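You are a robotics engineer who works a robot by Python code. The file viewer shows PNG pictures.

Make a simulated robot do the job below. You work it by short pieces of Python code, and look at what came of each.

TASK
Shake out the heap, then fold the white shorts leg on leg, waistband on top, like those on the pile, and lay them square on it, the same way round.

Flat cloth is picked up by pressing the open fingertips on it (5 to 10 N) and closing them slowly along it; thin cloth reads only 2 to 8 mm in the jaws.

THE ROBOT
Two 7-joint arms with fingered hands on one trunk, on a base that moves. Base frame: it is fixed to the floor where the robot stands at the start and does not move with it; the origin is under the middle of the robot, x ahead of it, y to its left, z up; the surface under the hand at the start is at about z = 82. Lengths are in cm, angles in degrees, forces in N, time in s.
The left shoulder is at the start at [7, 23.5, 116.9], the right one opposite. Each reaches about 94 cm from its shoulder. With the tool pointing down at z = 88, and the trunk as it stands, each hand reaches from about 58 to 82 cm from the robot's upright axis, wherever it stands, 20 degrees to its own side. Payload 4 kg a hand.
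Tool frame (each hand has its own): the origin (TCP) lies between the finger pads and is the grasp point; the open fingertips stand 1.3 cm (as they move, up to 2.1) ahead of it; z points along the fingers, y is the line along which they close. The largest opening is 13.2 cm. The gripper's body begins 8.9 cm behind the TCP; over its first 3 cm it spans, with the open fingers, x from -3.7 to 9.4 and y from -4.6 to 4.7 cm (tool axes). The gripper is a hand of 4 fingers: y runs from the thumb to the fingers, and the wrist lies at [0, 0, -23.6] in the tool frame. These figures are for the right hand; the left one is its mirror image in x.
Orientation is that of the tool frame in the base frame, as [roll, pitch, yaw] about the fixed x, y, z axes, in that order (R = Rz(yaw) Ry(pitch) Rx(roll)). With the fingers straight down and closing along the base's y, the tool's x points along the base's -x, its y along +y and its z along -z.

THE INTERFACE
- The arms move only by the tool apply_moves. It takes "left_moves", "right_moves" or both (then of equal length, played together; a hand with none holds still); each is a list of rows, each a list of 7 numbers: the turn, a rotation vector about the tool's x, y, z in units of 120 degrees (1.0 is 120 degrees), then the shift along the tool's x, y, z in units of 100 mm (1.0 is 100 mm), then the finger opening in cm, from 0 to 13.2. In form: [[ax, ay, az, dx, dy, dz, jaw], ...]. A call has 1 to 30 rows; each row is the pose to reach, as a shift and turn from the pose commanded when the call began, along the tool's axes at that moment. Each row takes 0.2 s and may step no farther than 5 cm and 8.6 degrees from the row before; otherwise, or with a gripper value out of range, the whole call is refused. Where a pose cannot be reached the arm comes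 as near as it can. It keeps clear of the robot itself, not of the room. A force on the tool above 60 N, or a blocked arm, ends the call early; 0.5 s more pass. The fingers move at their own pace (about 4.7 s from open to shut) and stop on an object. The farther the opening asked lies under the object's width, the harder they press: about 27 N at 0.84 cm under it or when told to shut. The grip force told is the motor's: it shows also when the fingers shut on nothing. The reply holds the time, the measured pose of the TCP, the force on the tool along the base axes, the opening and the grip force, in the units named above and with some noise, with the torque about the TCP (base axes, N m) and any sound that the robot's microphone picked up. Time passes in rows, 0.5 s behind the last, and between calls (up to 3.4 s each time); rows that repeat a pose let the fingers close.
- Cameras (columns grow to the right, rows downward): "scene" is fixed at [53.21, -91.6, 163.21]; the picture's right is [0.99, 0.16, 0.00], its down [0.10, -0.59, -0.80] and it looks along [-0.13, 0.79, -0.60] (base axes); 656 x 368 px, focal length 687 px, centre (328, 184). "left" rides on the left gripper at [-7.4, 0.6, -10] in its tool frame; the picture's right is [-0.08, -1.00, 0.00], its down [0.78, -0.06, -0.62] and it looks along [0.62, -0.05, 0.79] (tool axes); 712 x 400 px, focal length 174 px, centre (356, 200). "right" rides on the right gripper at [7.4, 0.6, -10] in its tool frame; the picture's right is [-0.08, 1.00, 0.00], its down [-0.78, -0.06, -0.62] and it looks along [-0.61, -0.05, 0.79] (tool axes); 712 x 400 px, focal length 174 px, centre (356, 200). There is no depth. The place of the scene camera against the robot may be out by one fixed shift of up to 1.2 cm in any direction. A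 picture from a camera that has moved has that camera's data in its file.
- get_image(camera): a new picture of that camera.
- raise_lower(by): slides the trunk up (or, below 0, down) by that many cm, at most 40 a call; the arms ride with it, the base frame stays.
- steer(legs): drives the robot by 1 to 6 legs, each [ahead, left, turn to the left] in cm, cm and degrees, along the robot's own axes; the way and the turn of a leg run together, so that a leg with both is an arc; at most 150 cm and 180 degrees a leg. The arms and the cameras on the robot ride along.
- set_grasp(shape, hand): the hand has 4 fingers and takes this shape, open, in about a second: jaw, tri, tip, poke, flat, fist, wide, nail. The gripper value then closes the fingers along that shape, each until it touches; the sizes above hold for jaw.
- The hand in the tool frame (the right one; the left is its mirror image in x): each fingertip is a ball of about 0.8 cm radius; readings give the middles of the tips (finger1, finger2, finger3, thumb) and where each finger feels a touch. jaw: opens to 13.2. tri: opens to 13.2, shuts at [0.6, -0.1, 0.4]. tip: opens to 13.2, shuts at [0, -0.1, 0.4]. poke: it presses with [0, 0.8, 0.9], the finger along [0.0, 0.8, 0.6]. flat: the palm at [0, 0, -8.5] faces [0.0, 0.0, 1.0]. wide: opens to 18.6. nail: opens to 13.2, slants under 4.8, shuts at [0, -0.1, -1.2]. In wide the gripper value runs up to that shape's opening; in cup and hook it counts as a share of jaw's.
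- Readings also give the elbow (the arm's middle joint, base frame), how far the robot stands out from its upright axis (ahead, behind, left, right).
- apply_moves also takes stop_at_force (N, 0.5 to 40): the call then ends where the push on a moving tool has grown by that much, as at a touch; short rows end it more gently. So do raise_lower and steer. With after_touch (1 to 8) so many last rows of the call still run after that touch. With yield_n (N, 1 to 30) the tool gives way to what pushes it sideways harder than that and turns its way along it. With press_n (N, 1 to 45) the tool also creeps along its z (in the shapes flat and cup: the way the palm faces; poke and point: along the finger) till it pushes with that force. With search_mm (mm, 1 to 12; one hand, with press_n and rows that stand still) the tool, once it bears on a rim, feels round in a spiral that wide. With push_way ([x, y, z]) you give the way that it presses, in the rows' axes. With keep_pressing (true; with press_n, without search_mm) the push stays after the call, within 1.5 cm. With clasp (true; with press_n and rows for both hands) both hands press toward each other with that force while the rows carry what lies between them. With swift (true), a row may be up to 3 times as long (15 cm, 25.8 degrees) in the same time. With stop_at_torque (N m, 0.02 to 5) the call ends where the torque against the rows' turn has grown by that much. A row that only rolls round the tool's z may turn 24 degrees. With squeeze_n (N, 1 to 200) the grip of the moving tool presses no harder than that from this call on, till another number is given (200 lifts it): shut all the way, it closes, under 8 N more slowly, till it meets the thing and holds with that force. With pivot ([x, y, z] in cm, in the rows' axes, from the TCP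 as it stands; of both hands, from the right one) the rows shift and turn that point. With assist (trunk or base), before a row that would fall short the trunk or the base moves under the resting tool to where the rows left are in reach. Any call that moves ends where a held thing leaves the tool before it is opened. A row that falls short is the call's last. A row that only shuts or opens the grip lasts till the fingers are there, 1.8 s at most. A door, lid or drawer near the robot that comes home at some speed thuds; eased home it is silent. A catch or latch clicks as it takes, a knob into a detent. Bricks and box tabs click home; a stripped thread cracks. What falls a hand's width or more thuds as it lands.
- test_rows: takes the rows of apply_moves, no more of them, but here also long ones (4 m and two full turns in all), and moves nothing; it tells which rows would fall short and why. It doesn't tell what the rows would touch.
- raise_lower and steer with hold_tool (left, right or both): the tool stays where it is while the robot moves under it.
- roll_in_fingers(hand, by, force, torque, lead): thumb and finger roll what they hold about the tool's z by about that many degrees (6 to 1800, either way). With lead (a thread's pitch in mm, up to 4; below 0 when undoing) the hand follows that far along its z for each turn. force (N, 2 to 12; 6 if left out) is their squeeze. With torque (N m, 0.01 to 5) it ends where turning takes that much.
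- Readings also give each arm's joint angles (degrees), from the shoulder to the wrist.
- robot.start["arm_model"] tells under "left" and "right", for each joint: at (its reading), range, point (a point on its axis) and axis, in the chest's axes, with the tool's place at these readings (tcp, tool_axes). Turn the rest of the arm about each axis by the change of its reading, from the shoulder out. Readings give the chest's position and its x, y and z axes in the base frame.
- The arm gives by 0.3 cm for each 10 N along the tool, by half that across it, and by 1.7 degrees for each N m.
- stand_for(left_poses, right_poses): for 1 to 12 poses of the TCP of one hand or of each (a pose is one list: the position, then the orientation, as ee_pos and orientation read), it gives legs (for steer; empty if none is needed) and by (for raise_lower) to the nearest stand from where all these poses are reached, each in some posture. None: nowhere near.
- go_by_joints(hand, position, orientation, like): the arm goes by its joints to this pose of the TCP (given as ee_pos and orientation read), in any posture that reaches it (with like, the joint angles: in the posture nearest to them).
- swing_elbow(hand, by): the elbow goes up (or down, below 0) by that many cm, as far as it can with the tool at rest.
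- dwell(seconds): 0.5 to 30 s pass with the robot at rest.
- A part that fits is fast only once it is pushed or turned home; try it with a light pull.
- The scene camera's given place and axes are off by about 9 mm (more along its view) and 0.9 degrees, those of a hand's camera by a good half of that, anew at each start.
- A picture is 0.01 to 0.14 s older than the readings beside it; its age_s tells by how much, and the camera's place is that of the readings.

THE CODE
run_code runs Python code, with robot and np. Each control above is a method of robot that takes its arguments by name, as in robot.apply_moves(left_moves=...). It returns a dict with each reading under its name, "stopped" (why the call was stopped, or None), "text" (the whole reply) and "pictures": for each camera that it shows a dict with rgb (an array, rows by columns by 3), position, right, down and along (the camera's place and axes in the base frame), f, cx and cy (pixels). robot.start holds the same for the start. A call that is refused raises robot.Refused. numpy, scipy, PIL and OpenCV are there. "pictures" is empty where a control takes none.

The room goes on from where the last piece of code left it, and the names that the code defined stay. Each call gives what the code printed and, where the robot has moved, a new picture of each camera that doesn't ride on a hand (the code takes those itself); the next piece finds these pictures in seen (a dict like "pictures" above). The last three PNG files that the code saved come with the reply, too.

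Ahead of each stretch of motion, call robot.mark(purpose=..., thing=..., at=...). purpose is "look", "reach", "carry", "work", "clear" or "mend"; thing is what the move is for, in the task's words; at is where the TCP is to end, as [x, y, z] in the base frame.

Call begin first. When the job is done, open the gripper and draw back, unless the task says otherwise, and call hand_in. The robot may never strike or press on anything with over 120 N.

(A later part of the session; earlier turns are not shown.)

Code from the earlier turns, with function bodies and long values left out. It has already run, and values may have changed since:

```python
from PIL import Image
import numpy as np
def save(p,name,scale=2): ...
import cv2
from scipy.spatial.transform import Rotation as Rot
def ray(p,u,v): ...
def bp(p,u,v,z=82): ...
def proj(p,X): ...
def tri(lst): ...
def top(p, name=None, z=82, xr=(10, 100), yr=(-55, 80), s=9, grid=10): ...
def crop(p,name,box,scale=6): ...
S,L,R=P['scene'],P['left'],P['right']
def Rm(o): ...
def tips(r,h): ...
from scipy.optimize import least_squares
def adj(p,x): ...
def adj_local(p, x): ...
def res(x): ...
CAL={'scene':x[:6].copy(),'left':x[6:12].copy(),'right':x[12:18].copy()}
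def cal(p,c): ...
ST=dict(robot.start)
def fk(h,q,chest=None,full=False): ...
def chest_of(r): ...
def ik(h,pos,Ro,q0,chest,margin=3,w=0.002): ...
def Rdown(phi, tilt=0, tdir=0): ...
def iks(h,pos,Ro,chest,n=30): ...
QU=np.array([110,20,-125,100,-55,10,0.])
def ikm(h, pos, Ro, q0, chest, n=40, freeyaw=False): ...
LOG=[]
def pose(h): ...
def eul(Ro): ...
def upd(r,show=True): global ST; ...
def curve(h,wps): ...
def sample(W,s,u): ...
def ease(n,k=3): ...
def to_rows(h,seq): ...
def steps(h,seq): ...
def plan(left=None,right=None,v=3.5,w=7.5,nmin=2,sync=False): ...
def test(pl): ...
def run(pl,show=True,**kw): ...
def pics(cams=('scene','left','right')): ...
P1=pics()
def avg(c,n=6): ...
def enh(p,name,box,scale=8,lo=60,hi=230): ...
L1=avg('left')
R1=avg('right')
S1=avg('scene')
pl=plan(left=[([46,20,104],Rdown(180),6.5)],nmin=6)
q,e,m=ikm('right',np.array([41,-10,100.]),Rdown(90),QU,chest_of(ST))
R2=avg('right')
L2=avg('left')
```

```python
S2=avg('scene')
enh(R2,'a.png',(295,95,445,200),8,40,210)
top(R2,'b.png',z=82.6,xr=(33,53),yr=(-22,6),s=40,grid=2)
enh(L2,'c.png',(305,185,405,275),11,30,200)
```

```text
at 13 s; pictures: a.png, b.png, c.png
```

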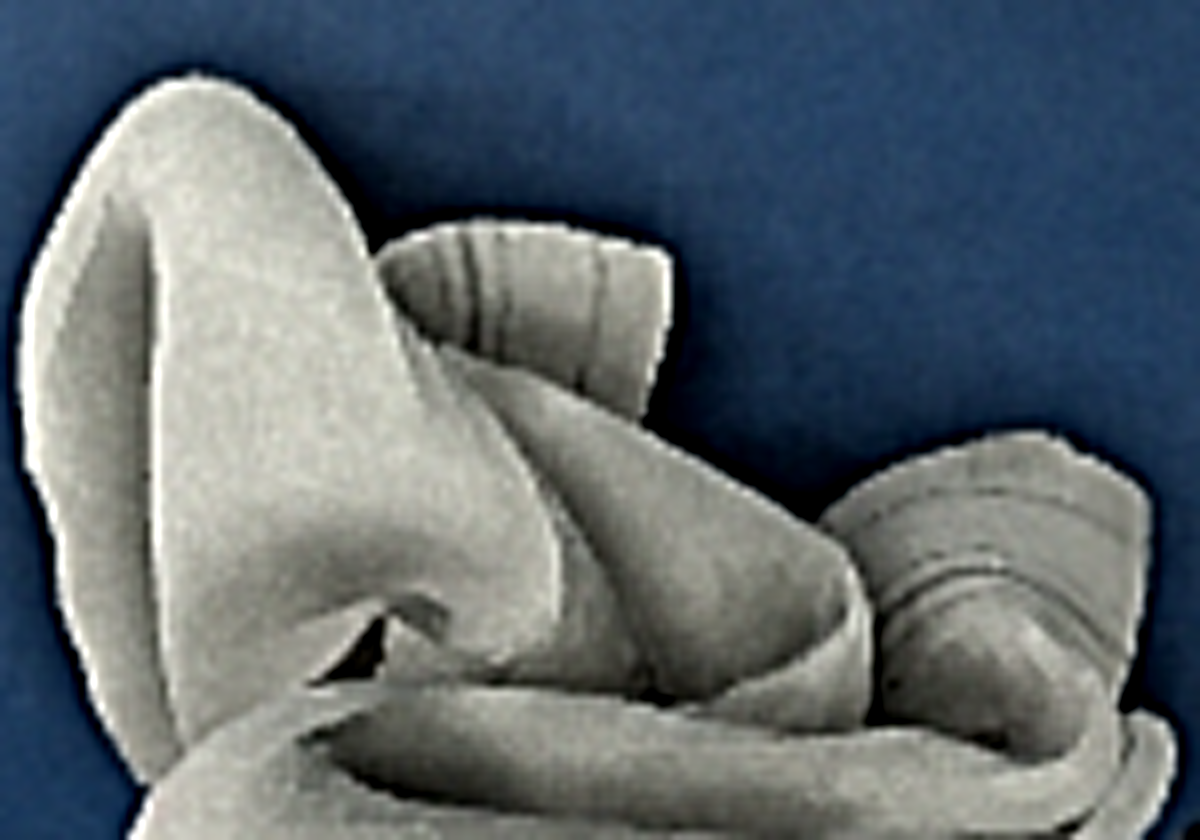

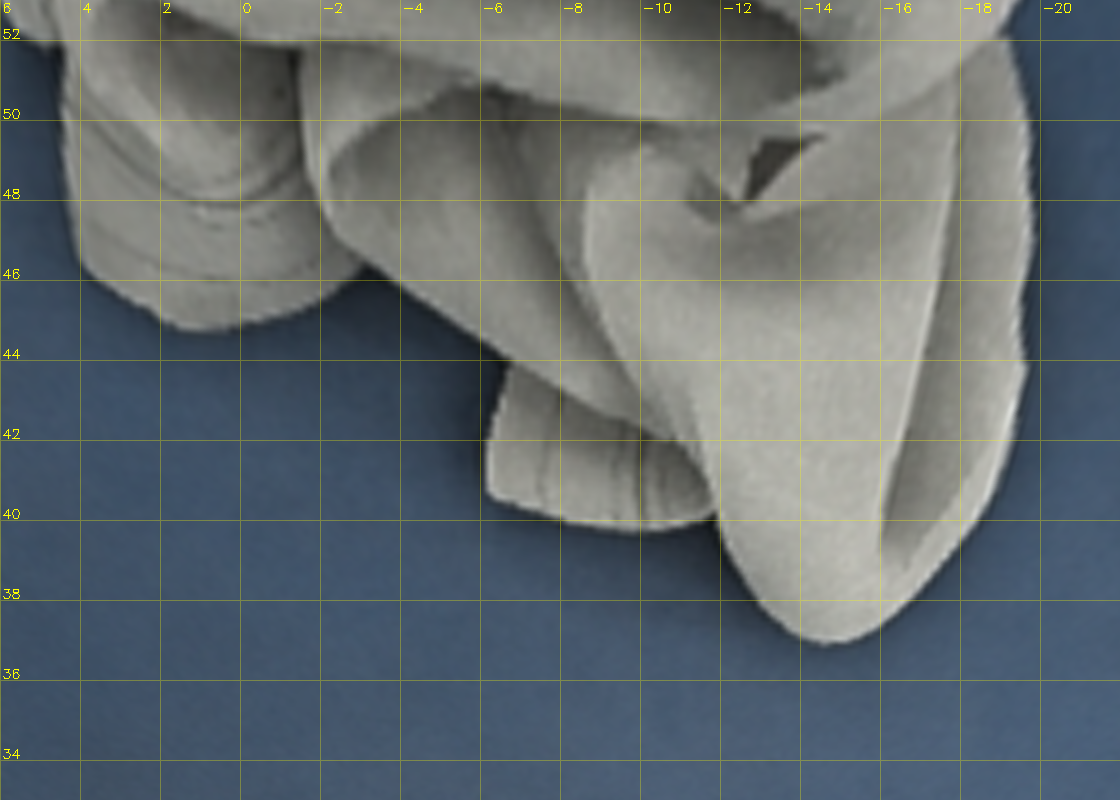

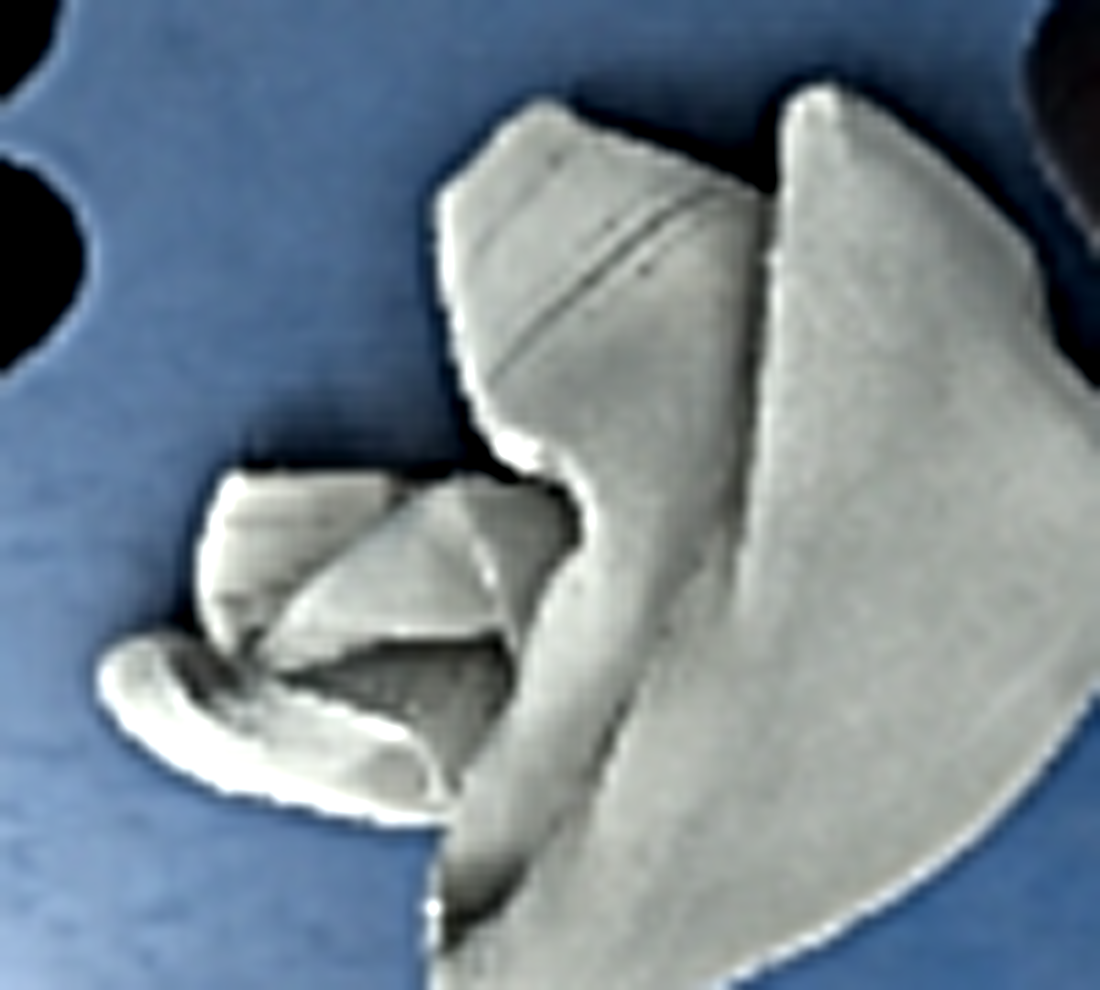

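```python
robot.mark(purpose='reach',thing='waistband corner of the white shorts',at=[41,-7.5,83.4])
p0,R0=pose('right');n=17
seq=[]
for i in range(n):
    u=(i+1)/n
    xy=p0[:2]+(np.array([41,-7.45])-p0[:2])*min(1,u*1.3)
    z=p0[2]+(87.5-p0[2])*(0.5-0.5*np.cos(np.pi*u**1.5))
    seq.append((np.r_[xy,z],Rdown(90),3.6))
run({'right':seq});print(ST['right_fingertips'],tips(ST,'right'))
R3=avg('right');L3=avg('left')
def mark_pts(p,X,col=(255,0,0)):
    q=dict(p);a=np.asarray(p['rgb'],np.float32).copy()
    for u,v in proj(p,X)[0]:
        if 0<=u<a.shape[1] and 0<=v<a.shape[0]: a[int(v),int(u)]=col
    q['rgb']=a;return q
T=tips(ST,'right');Tg=T.copy();Tg[:,2]=82.5
enh(mark_pts(mark_pts(R3,Tg),T,(0,255,0)),'a.png',(260,110,460,260),6,10,220)
top(R3,'b.png',z=82.6,xr=(35,50),yr=(-18,2),s=45,grid=2)
enh(mark_pts(mark_pts(L3,Tg),T,(0,255,0)),'c.png',(295,195,395,295),10,10,220)
```

```text
t 16.4 stopped None
  left [45.93, 20.08, 104.01] [-179.9, -0.2, -89.9] F [-0.1, -0.4, 0.5] w 6.48 g 0.1 q [142.3, 37.0, -123.7, 117.3, -72.5, 35.7, -16.3]
  right [41.06, -7.41, 87.57] [179.9, 0.1, 179.9] F [-0.2, 0.0, 0.0] w 3.58 g 0.1 q [119.2, 19.9, -119.2, 123.8, -59.8, 12.6, 100.3]
  > right joints allow a turn about the tool's z of: [70.0, -280.0]
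  > robot x, y, heading: [0.34, 0.14, -0.1]
[[2.28, 2.46, 0.55], [0.01, 2.51, 0.52], [-2.27, 2.44, 0.54], [0.05, -2.68, 0.31]] [[ 38.8  -4.9  87. ]
 [ 41.1  -4.9  87.1]
 [ 43.3  -5.   87. ]
 [ 41.  -10.1  87.3]]
at 16 s; pictures: scene, a.png, b.png, c.png
```

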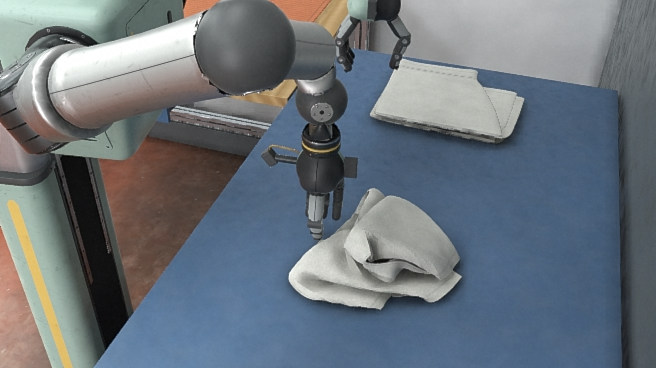

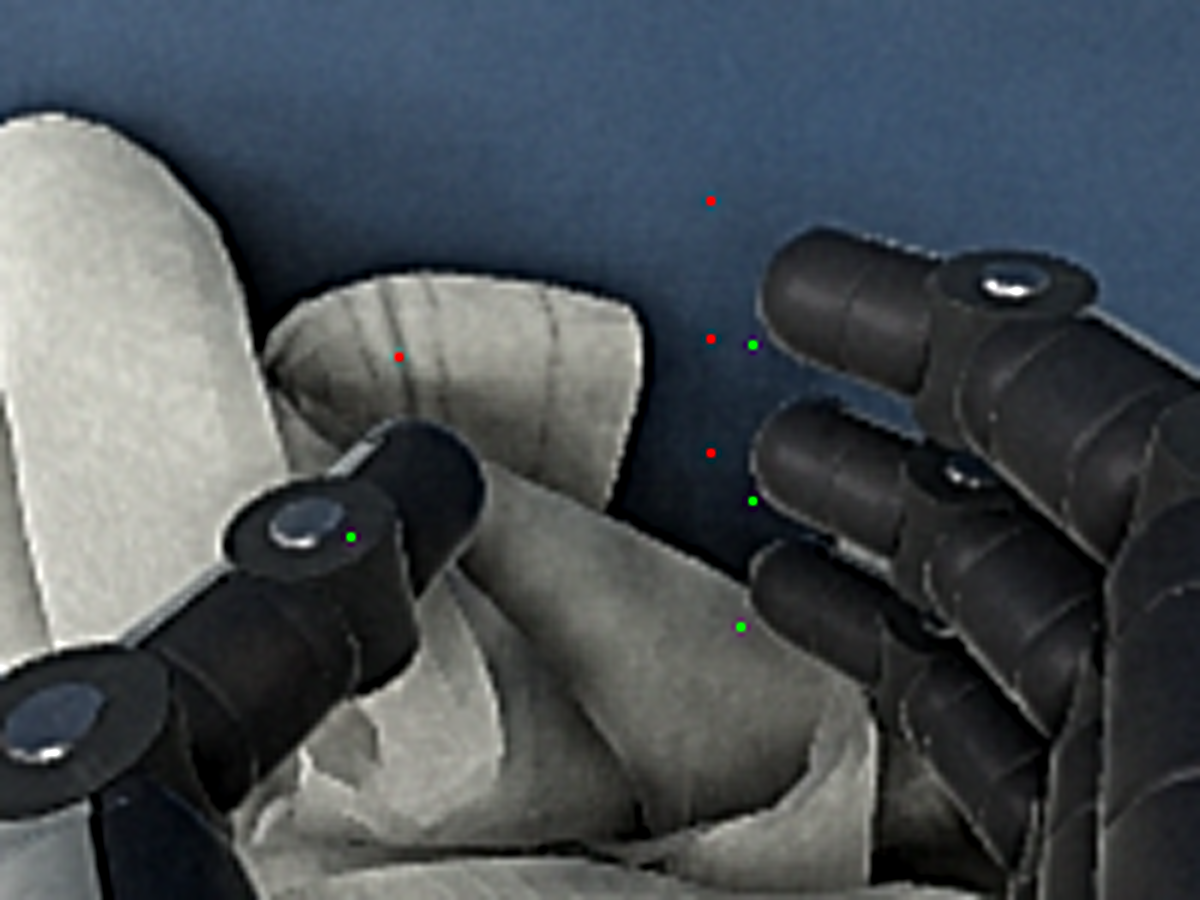

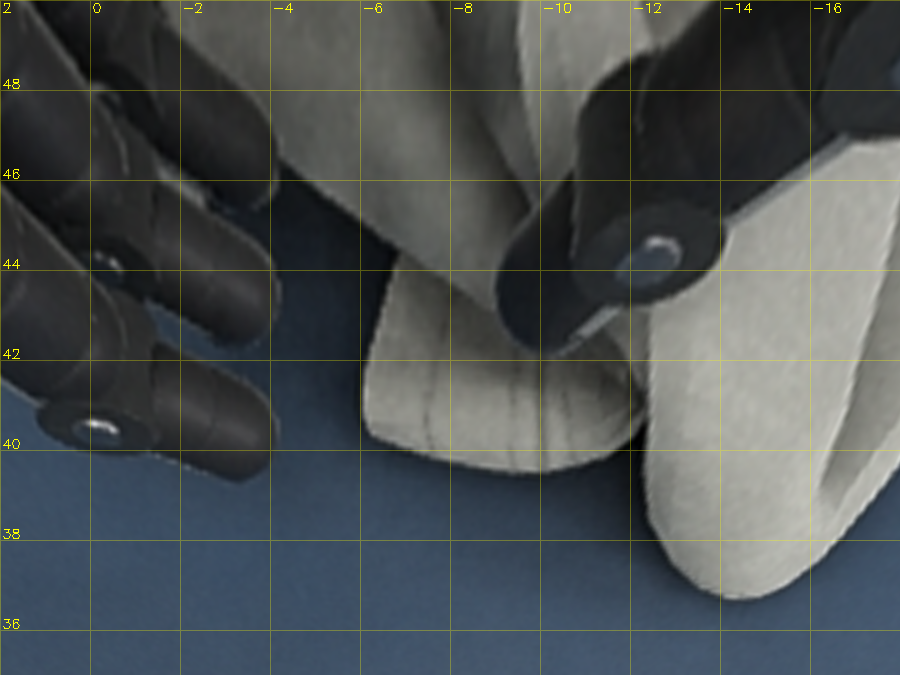

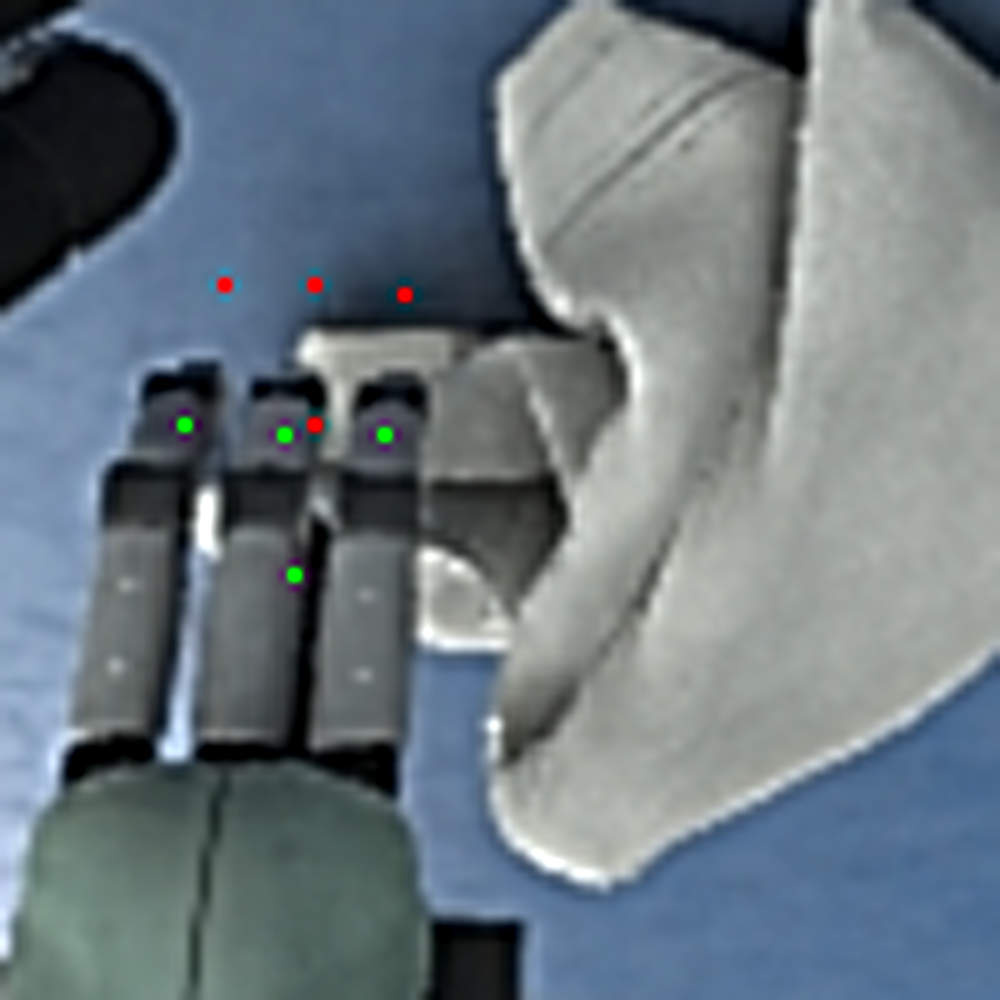

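```python
def uncal(p,c):
    x=CAL[c]
    # invert adj_local
    A1=np.stack([p['right'],p['down'],p['along']],1);A0=A1@Rot.from_rotvec(np.radians(x[:3])).as_matrix().T
    q=dict(p);q['right'],q['down'],q['along']=A0.T;q['position']=np.array(p['position'])-A0@x[3:6];return q
RAW={'S':('scene',S),'L':('left',L),'R':('right',R),'L1':('left',uncal(L1,'left')),'L2':('left',uncal(L2,'left')),'R2':('right',uncal(R2,'right')),'R3':('right',uncal(R3,'right')),'L3':('left',uncal(L3,'left'))}
ST3=dict(ST)
print(proj(RAW['R3'][1],tips(ST,'right'))[0]);print(proj(RAW['L3'][1],tips(ST,'left'))[0])
print(proj(R,tips(robot.start,'right'))[0])
def dots(p,X,name,box,scale,lo=0,hi=140):
    enh(p,name,box,scale,lo,hi);im=np.array(Image.open(name))
    uv,a=proj(p,X)
    for (u,v),d in zip(uv,a):
        cv2.circle(im,(int((u-box[0])*scale),int((v-box[1])*scale)),int(0.8*p['f']/d*scale),(255,0,0),1)
    Image.fromarray(im).save(name)
dots(RAW['R3'][1],tips(ST,'right'),'a.png',(290,130,450,240),8)
dots(RAW['L3'][1],tips(ST,'left'),'b.png',(260,130,450,240),7)
dots(RAW['R2'][1],tips(LOG[2],'right'),'c.png',(230,120,520,250),5)
```

```text
[[391.  157.6]
 [390.2 186.9]
 [388.1 210.2]
 [319.1 192.6]]
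[[293.  160.6]
 [298.6 189.8]
 [302.4 212.5]
 [410.7 196.9]]
[[469.8 151.5]
 [459.1 182.9]
 [450.2 207. ]
 [254.4 195.2]]
at 16 s; pictures: a.png, b.png, c.png
```

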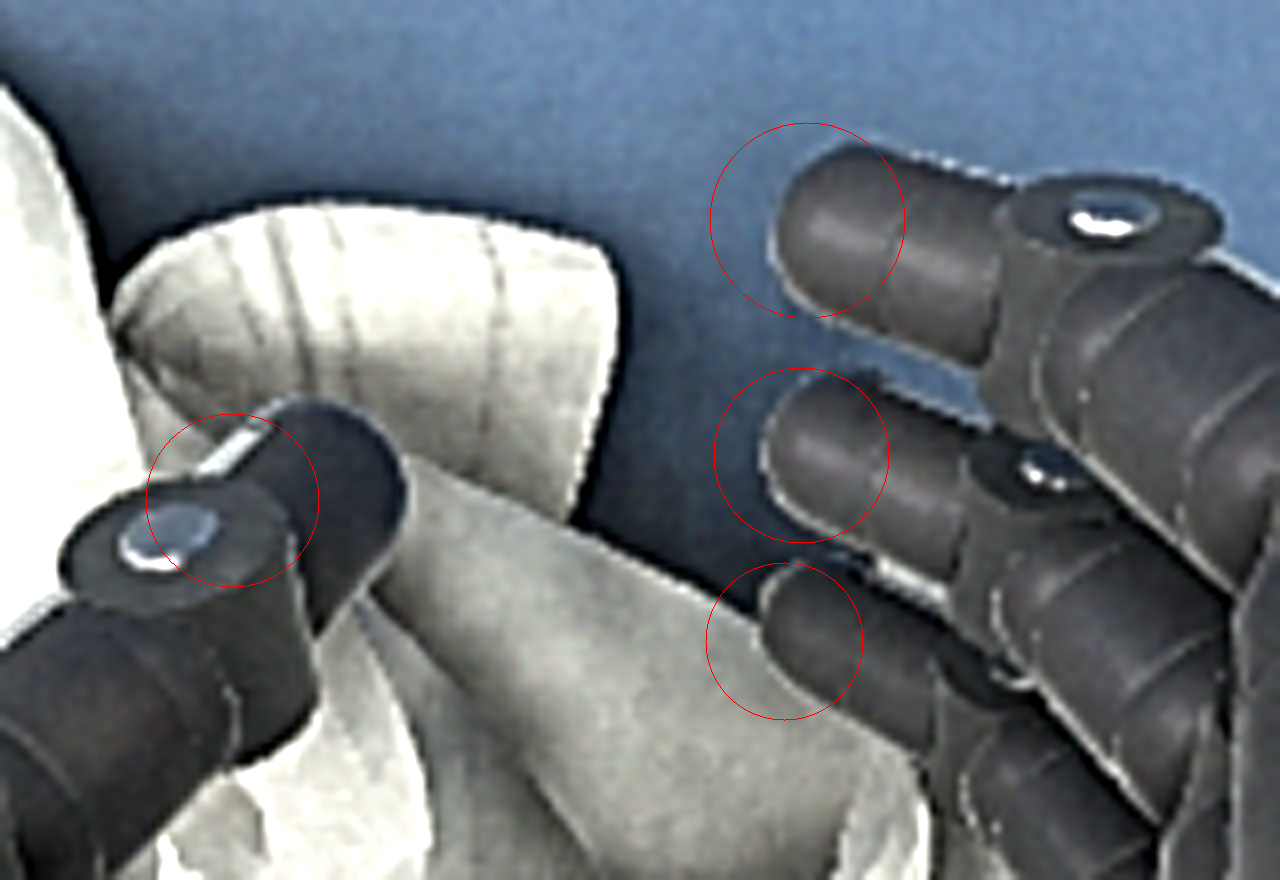

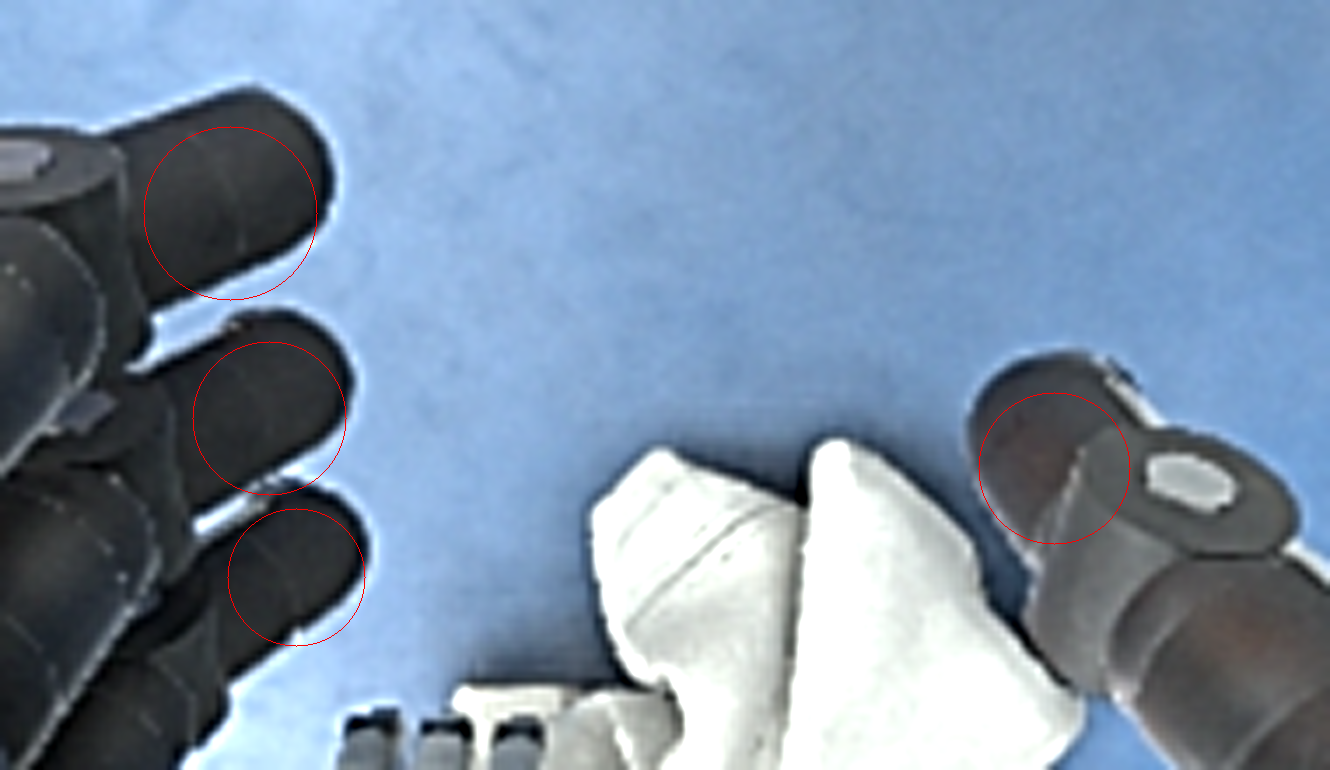

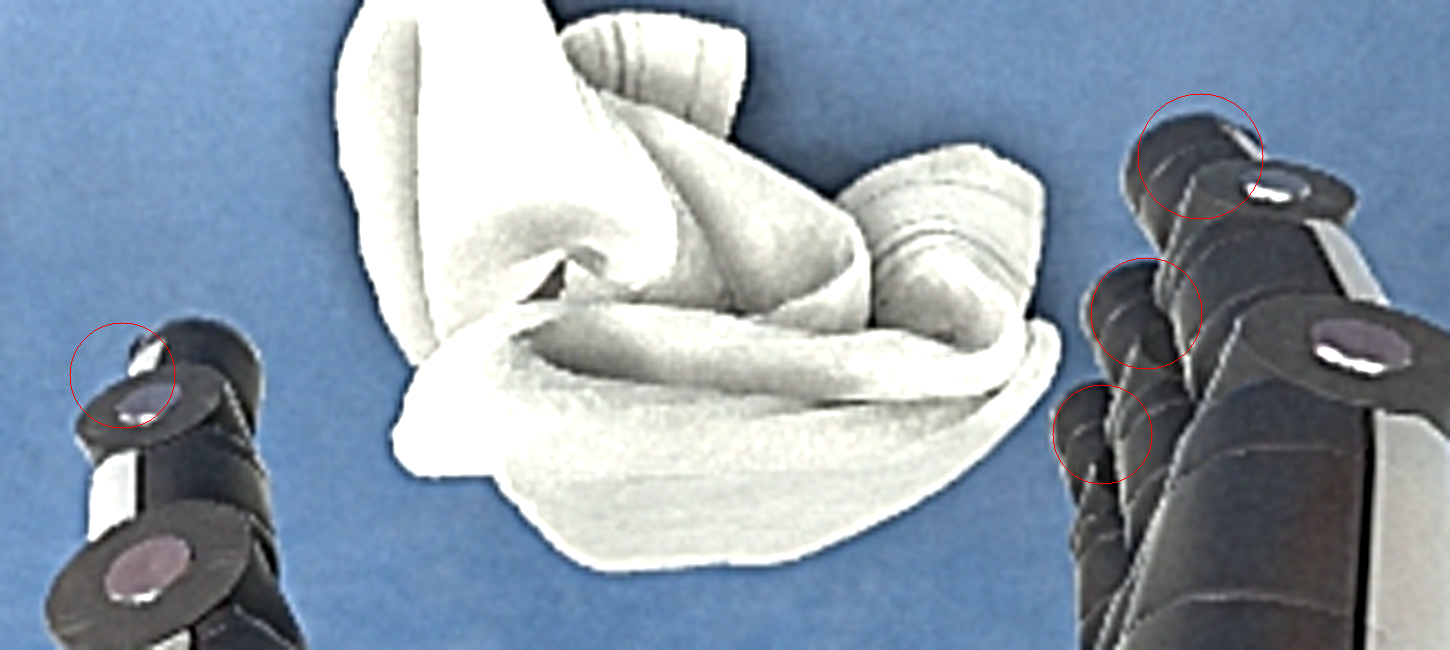

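```python
dots(S2,np.r_[tips(LOG[2],'right'),tips(LOG[2],'left')],'a.png',(280,20,440,225),6,0,200)
enh(S2,'b.png',(355,45,535,155),8,60,255)
enh(R2,'c.png',(510,120,712,300),6,30,200)
```

```text
at 16 s; pictures: a.png, b.png, c.png
```

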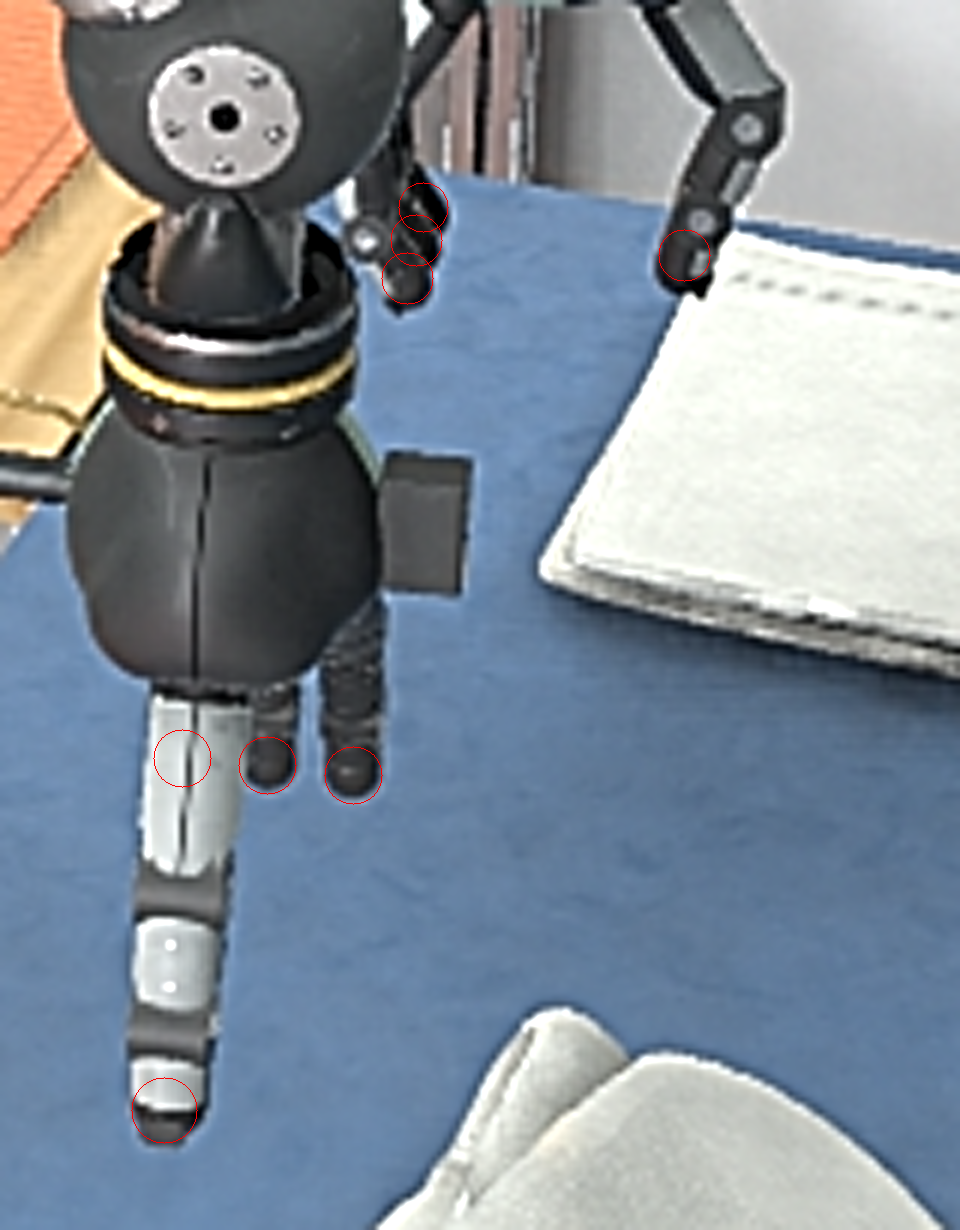

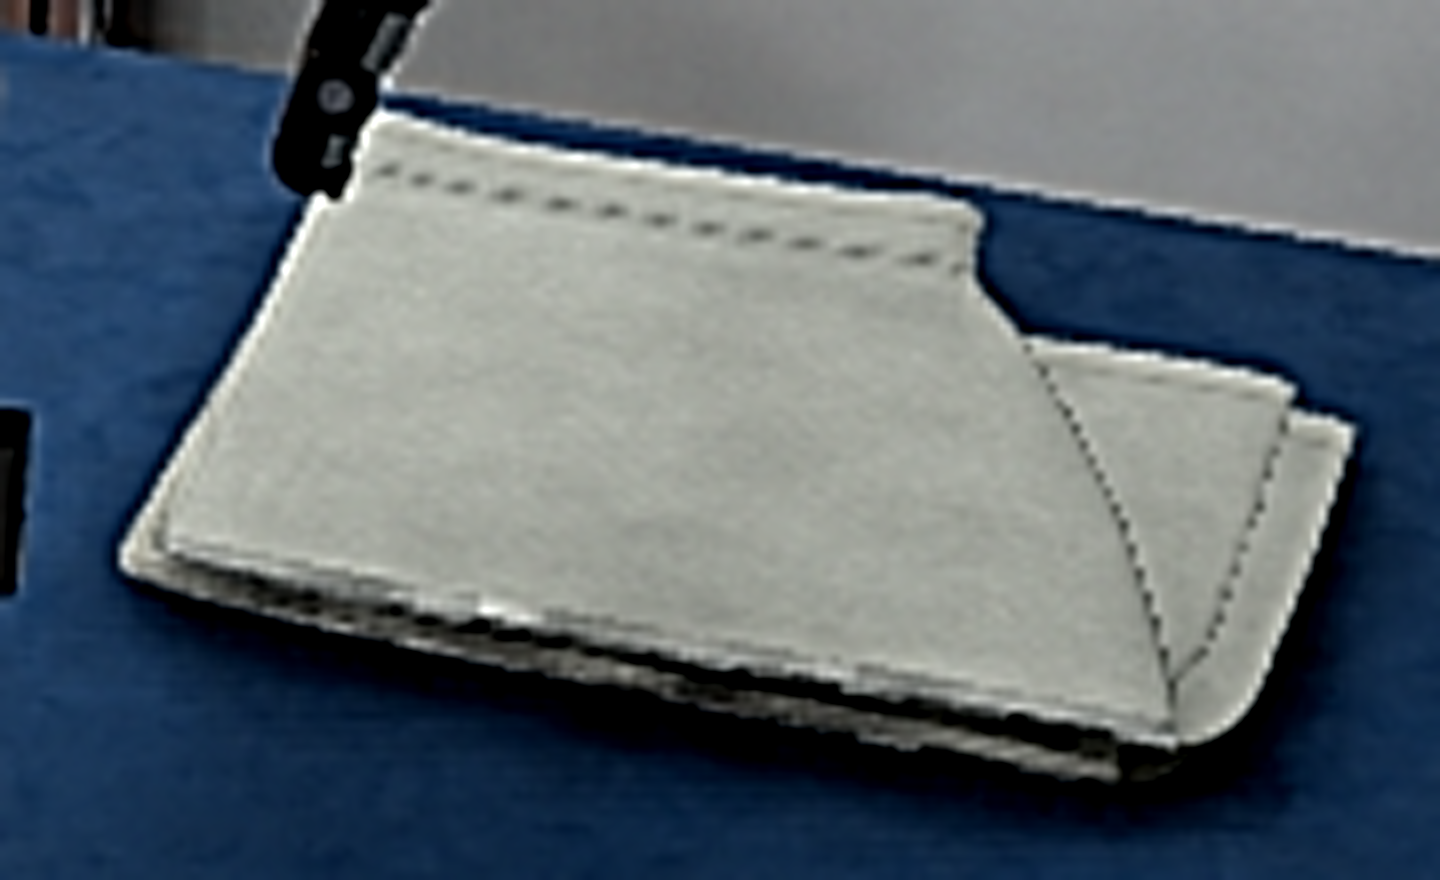

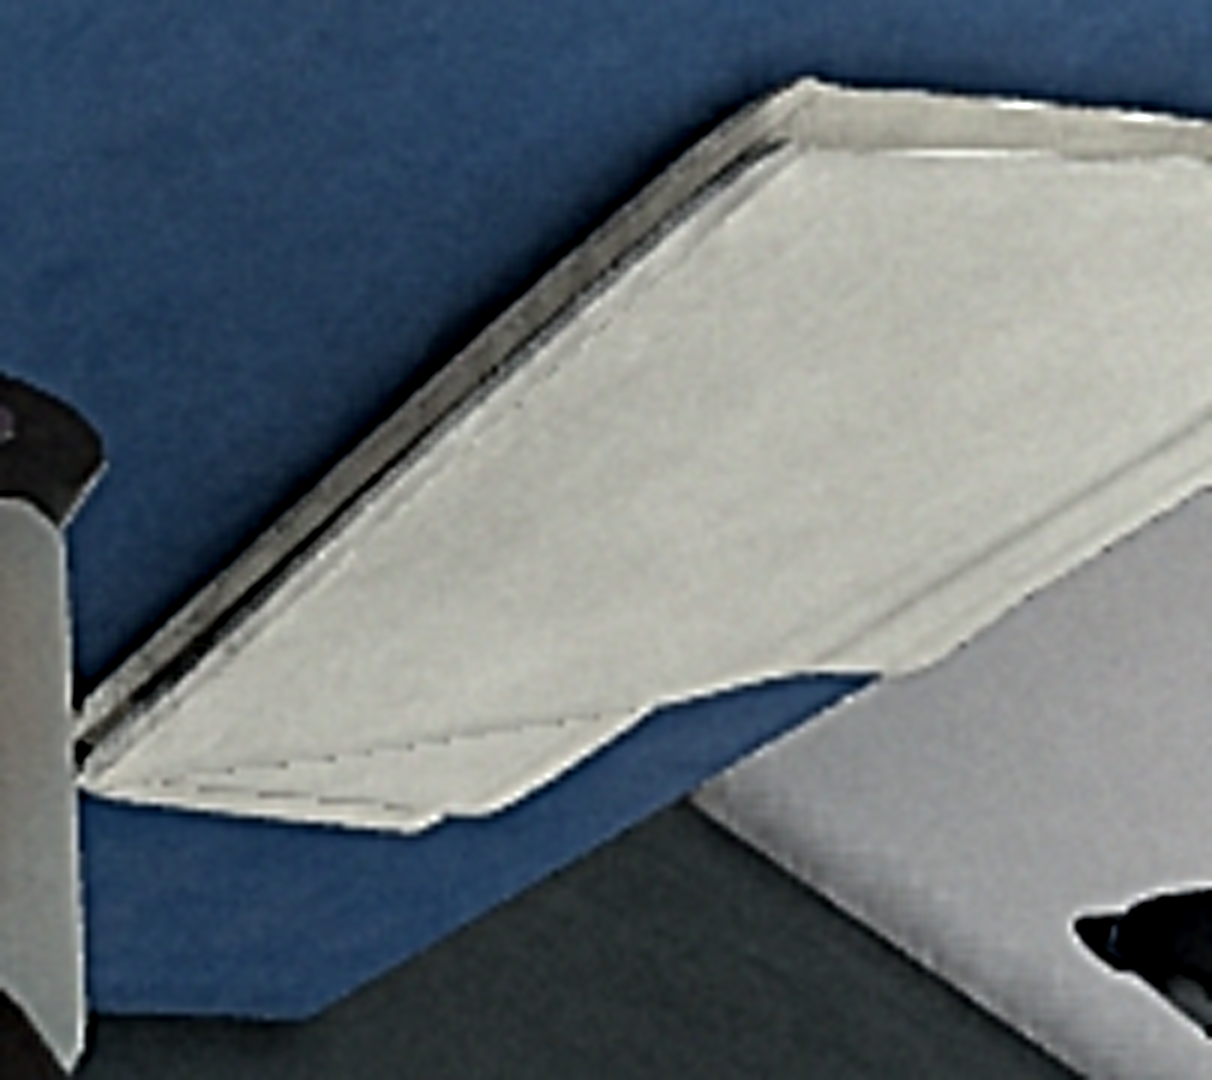

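```python
OBS=[
 ({'S':(380.8,309.7),'R':(401.3,132)},(82.4,0.5)),
 ({'S':(462,276.7),'R':(430.3,176.8),'L1':(1052/2,327/2)},(82.5,1)),
 ({'R':(479.7,64.2),'L':(419.7,113),'L1':(355+104/7,95+820/7),'R2':(295+672/8,95+252/8),'R3':(290+615/8,130+252/8),'L2':(305+228/11,185+472/11)},None),
 ({'S':(365.3,261.7),'R':(422.2,129.2),'L':(537,57.8),'R2':(617/2,422/2)},None),
 ({'S':(618,90),'R':(591.3,244.8),'R2':(510+312/6,120+1020/6)},(82,0.1)),
 ({'R':(585/2,455/2),'R2':(450/2,554/2),'L1':(1216/2,524/2)},(82,0.1)),
 ({'L':(1006/2,437/2),'L1':(703/2,616/2)},(82,0.1)),
 ({'S':(355+1357/8,45+426/8),'R':(552+378/6,55+905/6),'R2':(510+415/6,120+833/6)},None),
 ({'S':(355+1298/8,45+388/8),'R':(552+445/6,55+882/6),'R2':(510+488/6,120+816/6)},None),
 ({'S':(355+1025/8,45+336/8),'R':(552+628/6,55+752/6),'R2':(510+655/6,120+708/6)},None),
 ({'S':(355+980/8,45+205/8),'R':(552+845/6,55+720/6),'R2':(510+910/6,120+672/6)},None),
 ({'S':(355+1120/8,45+782/8),'R':(552+82/6,55+795/6)},(82.2,0.5)),
 ({'S':(355+120/8,45+567/8),'R':(552+842/6,55+105/6),'L':(1166/6,390/6),'R2':(510+808/6,120+78/6)},(82.3,0.7)),
 ({'R':(445/2,216/2),'R2':(189/2,343/2)},(82.2,0.5)),
]
T0=tips(robot.start,'right');T2=tips(LOG[2],'right');T2l=tips(LOG[2],'left');T3=tips(ST3,'right');T3l=tips(ST3,'left')
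KN=[('S',T0[3],(330.3,234.5),3),('S',T0[2],(367,155.5),3),('S',T0[1],(349.5,153.8),3),
 ('S',T2[3],(280+165/6,20+1112/6),2.5),('S',T2[2],(280+353/6,20+769/6),2.5),('S',T2[1],(280+269/6,20+762/6),2.5),
 ('S',T2l[3],(280+684/6,20+268/6),2),('S',T2l[2],(280+407/6,20+283/6),2)]
KN+=[('R3',T3[i],uv,1.2) for i,uv in enumerate([(398.1,159.0),(395.6,186.5),(394.1,209.1),(330.8,190.3)])]
KN+=[('R2',T2[i],uv,1.5) for i,uv in enumerate([(467.2,154.6),(457,182.8),(449.8,206.2),(271.6,193.6)])]
KN+=[('L3',T3l[i],uv,1.2) for i,uv in enumerate([(295.3,155),(299.6,185.1),(303,208.6),(409,191)])]
def BA(OBS,KN):
    views=[k for k in RAW if RAW[k][0]!='scene'];nv=len(views);off={'scene':0,'left':6,'right':12}
    X0=np.array([tri([(cal(RAW[k][1],RAW[k][0]),*uv) for k,uv in o.items()])[0] for o,_ in OBS])
    def res(x):
        base={k:adj_local(p,x[off[c]:off[c]+6]) for k,(c,p) in RAW.items()}
        cams=dict(base)
        for i,k in enumerate(views): cams[k]=adj(base[k],x[19+6*i:25+6*i])
        Xs=x[19+6*nv:].reshape(-1,3);r=[]
        for (o,zp),X in zip(OBS,Xs):
            for k,uv in o.items(): r+=list((proj(cams[k],X)[0]-uv)/(1.0 if k=='S' else 0.7))
            if zp: r.append((X[2]-zp[0]-x[18])/zp[1])
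        for k,X,uv,s in KN: r+=list((proj(base[k],X)[0]-uv)/s)
        r+=list(x[:3]/1.2)+list(x[3:6]/1.3)+list(x[6:18]/0.6)+[x[18]/0.7]+list(x[19:19+6*nv]/0.18)
        return np.array(r)
    sol=least_squares(res,np.r_[CAL['scene'],np.zeros(13+6*nv),X0.ravel()],loss='soft_l1');x=sol.x
    with np.printoptions(precision=2): print(x[:18].reshape(3,6),x[18]);print(x[19:19+6*nv].reshape(-1,6))
    print(x[19+6*nv:].reshape(-1,3));print(np.sqrt(np.mean(sol.fun**2)),np.abs(sol.fun).max())
    return x
x=BA(OBS,KN)
CAL={'scene':x[:6].copy(),'left':x[6:12].copy(),'right':x[12:18].copy()}
R3=cal(RAW['R3'][1],'right')
Tg=T3.copy();Tg[:,2]=82.5
dots(R3,np.r_[T3,Tg],'a.png',(290,130,450,240),8,0,200)
top(R3,'b.png',z=82.5,xr=(35,50),yr=(-18,2),s=45,grid=2)
```

```text
[[-0.83  0.91 -0.1   1.32  1.83 -1.  ]
 [-0.11  0.48  0.31 -0.11  0.38 -0.3 ]
 [ 0.41  0.42  0.14 -0.79  0.23 -1.24]] -0.03531163425249055
[[-0.05  0.   -0.03 -0.14 -0.17 -0.02]
 [ 0.1   0.03  0.11  0.03  0.1   0.01]
 [-0.04  0.04  0.03 -0.    0.07  0.09]
 [ 0.04 -0.02  0.02  0.04  0.03 -0.04]
 [ 0.   -0.   -0.19 -0.08  0.01 -0.02]
 [-0.01 -0.01 -0.01  0.02 -0.04  0.01]
 [-0.    0.    0.    0.    0.    0.  ]]
[[ 52.6 -20.4  82.4]
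 [ 65.1 -11.4  82.8]
 [ 40.7  -7.   83. ]
 [ 50.1 -18.6  90.8]
 [101.7  58.1  81.9]
 [ 82.6 -55.6  82. ]
 [ 12.2 -43.6  82. ]
 [ 79.1  47.1  83.7]
 [ 77.6  48.8  84. ]
 [ 69.7  49.   84.6]
 [ 68.7  57.6  84.3]
 [ 72.   29.2  82.4]
 [ 45.2  35.7  82.5]
 [ 44.8 -59.9  81.8]]
0.5706173697871486 3.061617336676607
at 16 s; pictures: a.png, b.png
```

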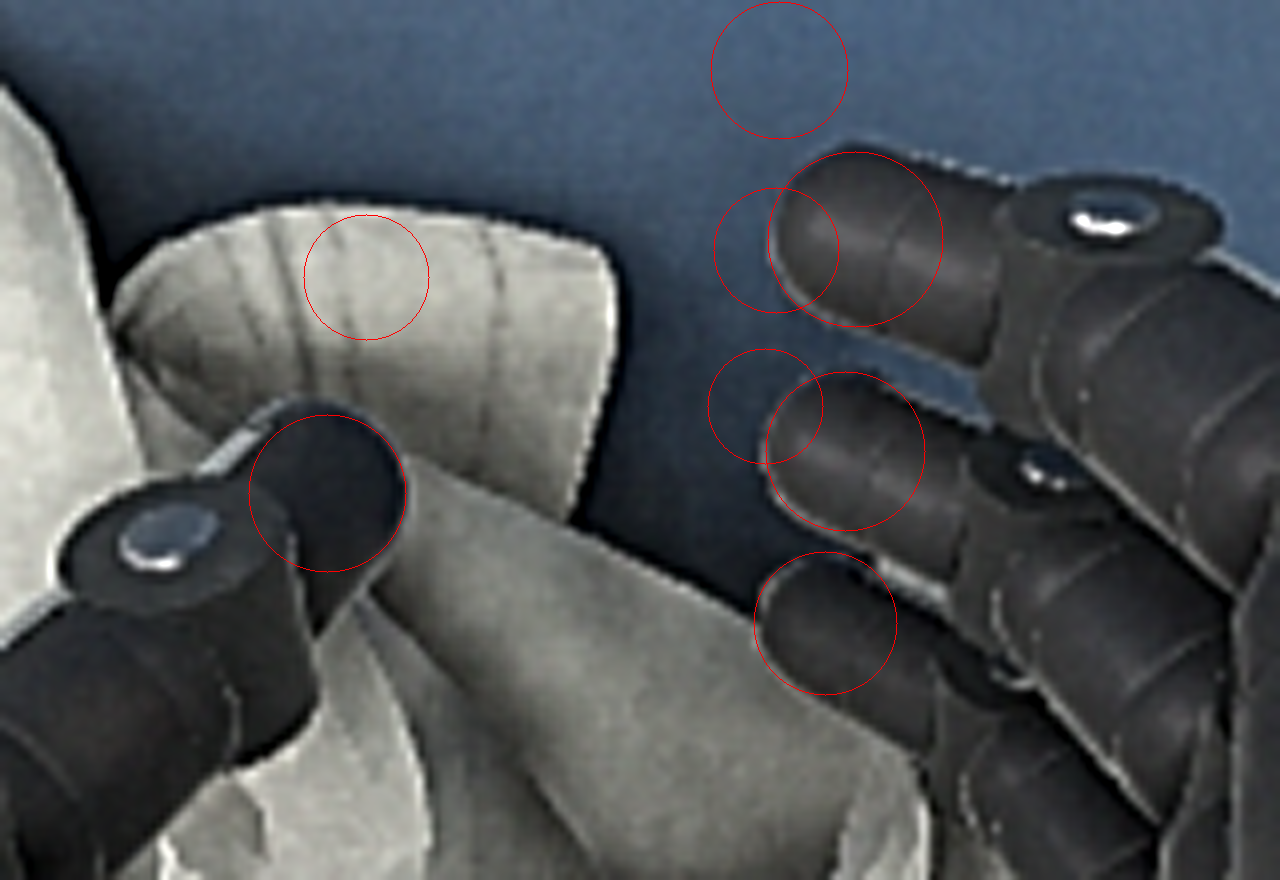

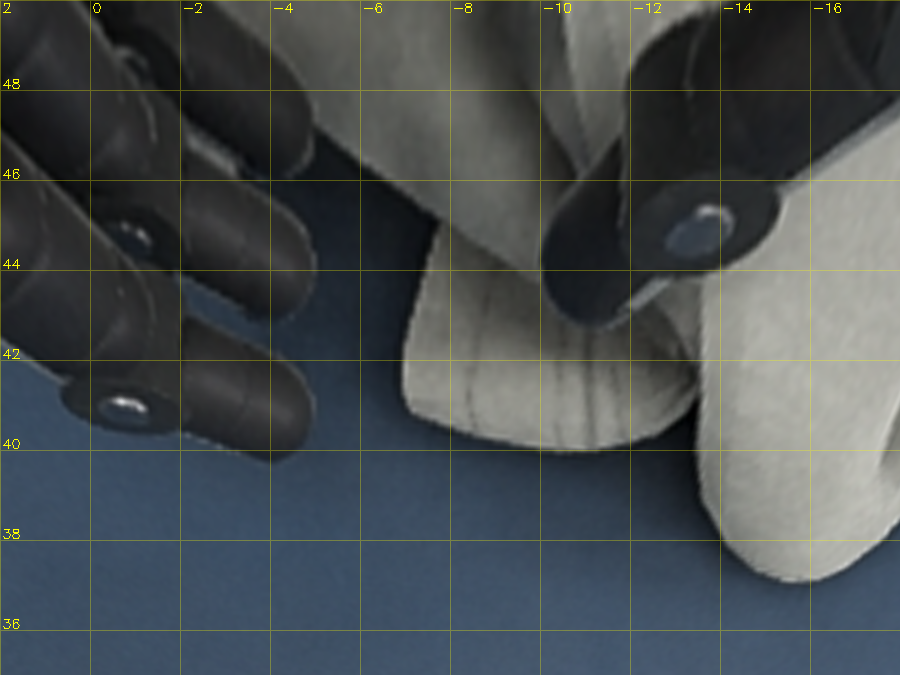

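```python
Rg=Rdown(90)
seq=[(np.array(p),Rg,3.6) for p in [[40.8,-7.6,86.5],[40.6,-7.8,85.4],[40.7,-7.95,84.6],[41.1,-8.25,84.1],[41.2,-8.3,83.7],[41.2,-8.3,83.4],[41.2,-8.3,83.1],[41.2,-8.3,82.8],[41.2,-8.3,82.5]]]
r=run({'right':seq},stop_at_force=4);print(r['text'])
R4=avg('right',2);enh(R4,'a.png',(270,110,470,260),6,10,220)
```

```text
t 19.2 stopped stopped in row 8 (right hand): the force on the tool changed by as much as was asked; the commanded pose now lies on the row's line, as far along as the tool got
  left [45.91, 20.09, 104.02] [-179.9, -0.2, -89.9] F [-0.2, -0.3, 0.5] w 6.48 g 0.1 q [142.2, 37.0, -123.7, 117.3, -72.5, 35.7, -16.3]
  right [41.21, -8.3, 83.56] [-180.0, 0.2, 179.9] F [-0.3, 0.3, 2.1] w 3.47 g 0.0 q [114.3, 19.9, -122.2, 122.6, -58.6, 7.0, 98.3]
  > right joints allow a turn about the tool's z of: [80.0, -270.0]
  > robot x, y, heading: [0.34, 0.14, -0.1]
  > stopped in row 8 (right hand): the force on the tool changed by as much as was asked; the commanded pose now lies on the row's line, as far along as the tool got
time_s: 19.2
left_ee_pos: [45.91, 20.09, 104.02]
left_orientation: [-179.9, -0.2, -89.9]
left_force: [-0.2, -0.3, 0.5]
left_wrist_torque: [0.05, -0.03, 0.01]
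left_gripper_width: 6.48
left_finger_force: 0.1
left_shape: jaw
left_fingertips: [[-2.28, 4.03, 0.43], [-0.01, 3.96, 0.43], [2.27, 3.96, 0.52], [-0.08, -4.2, 0.32]]
left_joint angles: [142.2, 37.0, -123.7, 117.3, -72.5, 35.7, -16.3]
left_elbow: [26.3, 42.37, 139.09]
right_ee_pos: [41.21, -8.3, 83.56]
right_orientation: [-180.0, 0.2, 179.9]
right_force: [-0.3, 0.3, 2.1]
right_wrist_torque: [-0.08, -0.03, 0.0]
right_gripper_width: 3.47
right_finger_force: 0.0
right_shape: jaw
right_fingertips: [[2.28, 2.46, 0.55], [0.01, 2.51, 0.52], [-2.27, 2.44, 0.54], [0.01, -2.73, 0.36]]
right_joint angles: [114.3, 19.9, -122.2, 122.6, -58.6, 7.0, 98.3]
right_elbow: [38.29, -32.91, 129.21]
right joints allow a turn about the tool's z of: [80.0, -270.0]
trunk travel left (down, up): [-64.9, 29.1]
robot x, y, heading: [0.34, 0.14, -0.1]
stands out: [54.0, 29.0, 50.0, 40.0]
chest position: [0.37, 0.05, 116.92]
chest axes: [[1.0, 0.0, -0.0032], [0.0, 1.0, -0.0005], [0.0032, 0.0005, 1.0]]
stopped in row 8 (right hand): the force on the tool changed by as much as was asked; the commanded pose now lies on the row's line, as far along as the tool got
at 19 s; pictures: scene, a.png
```

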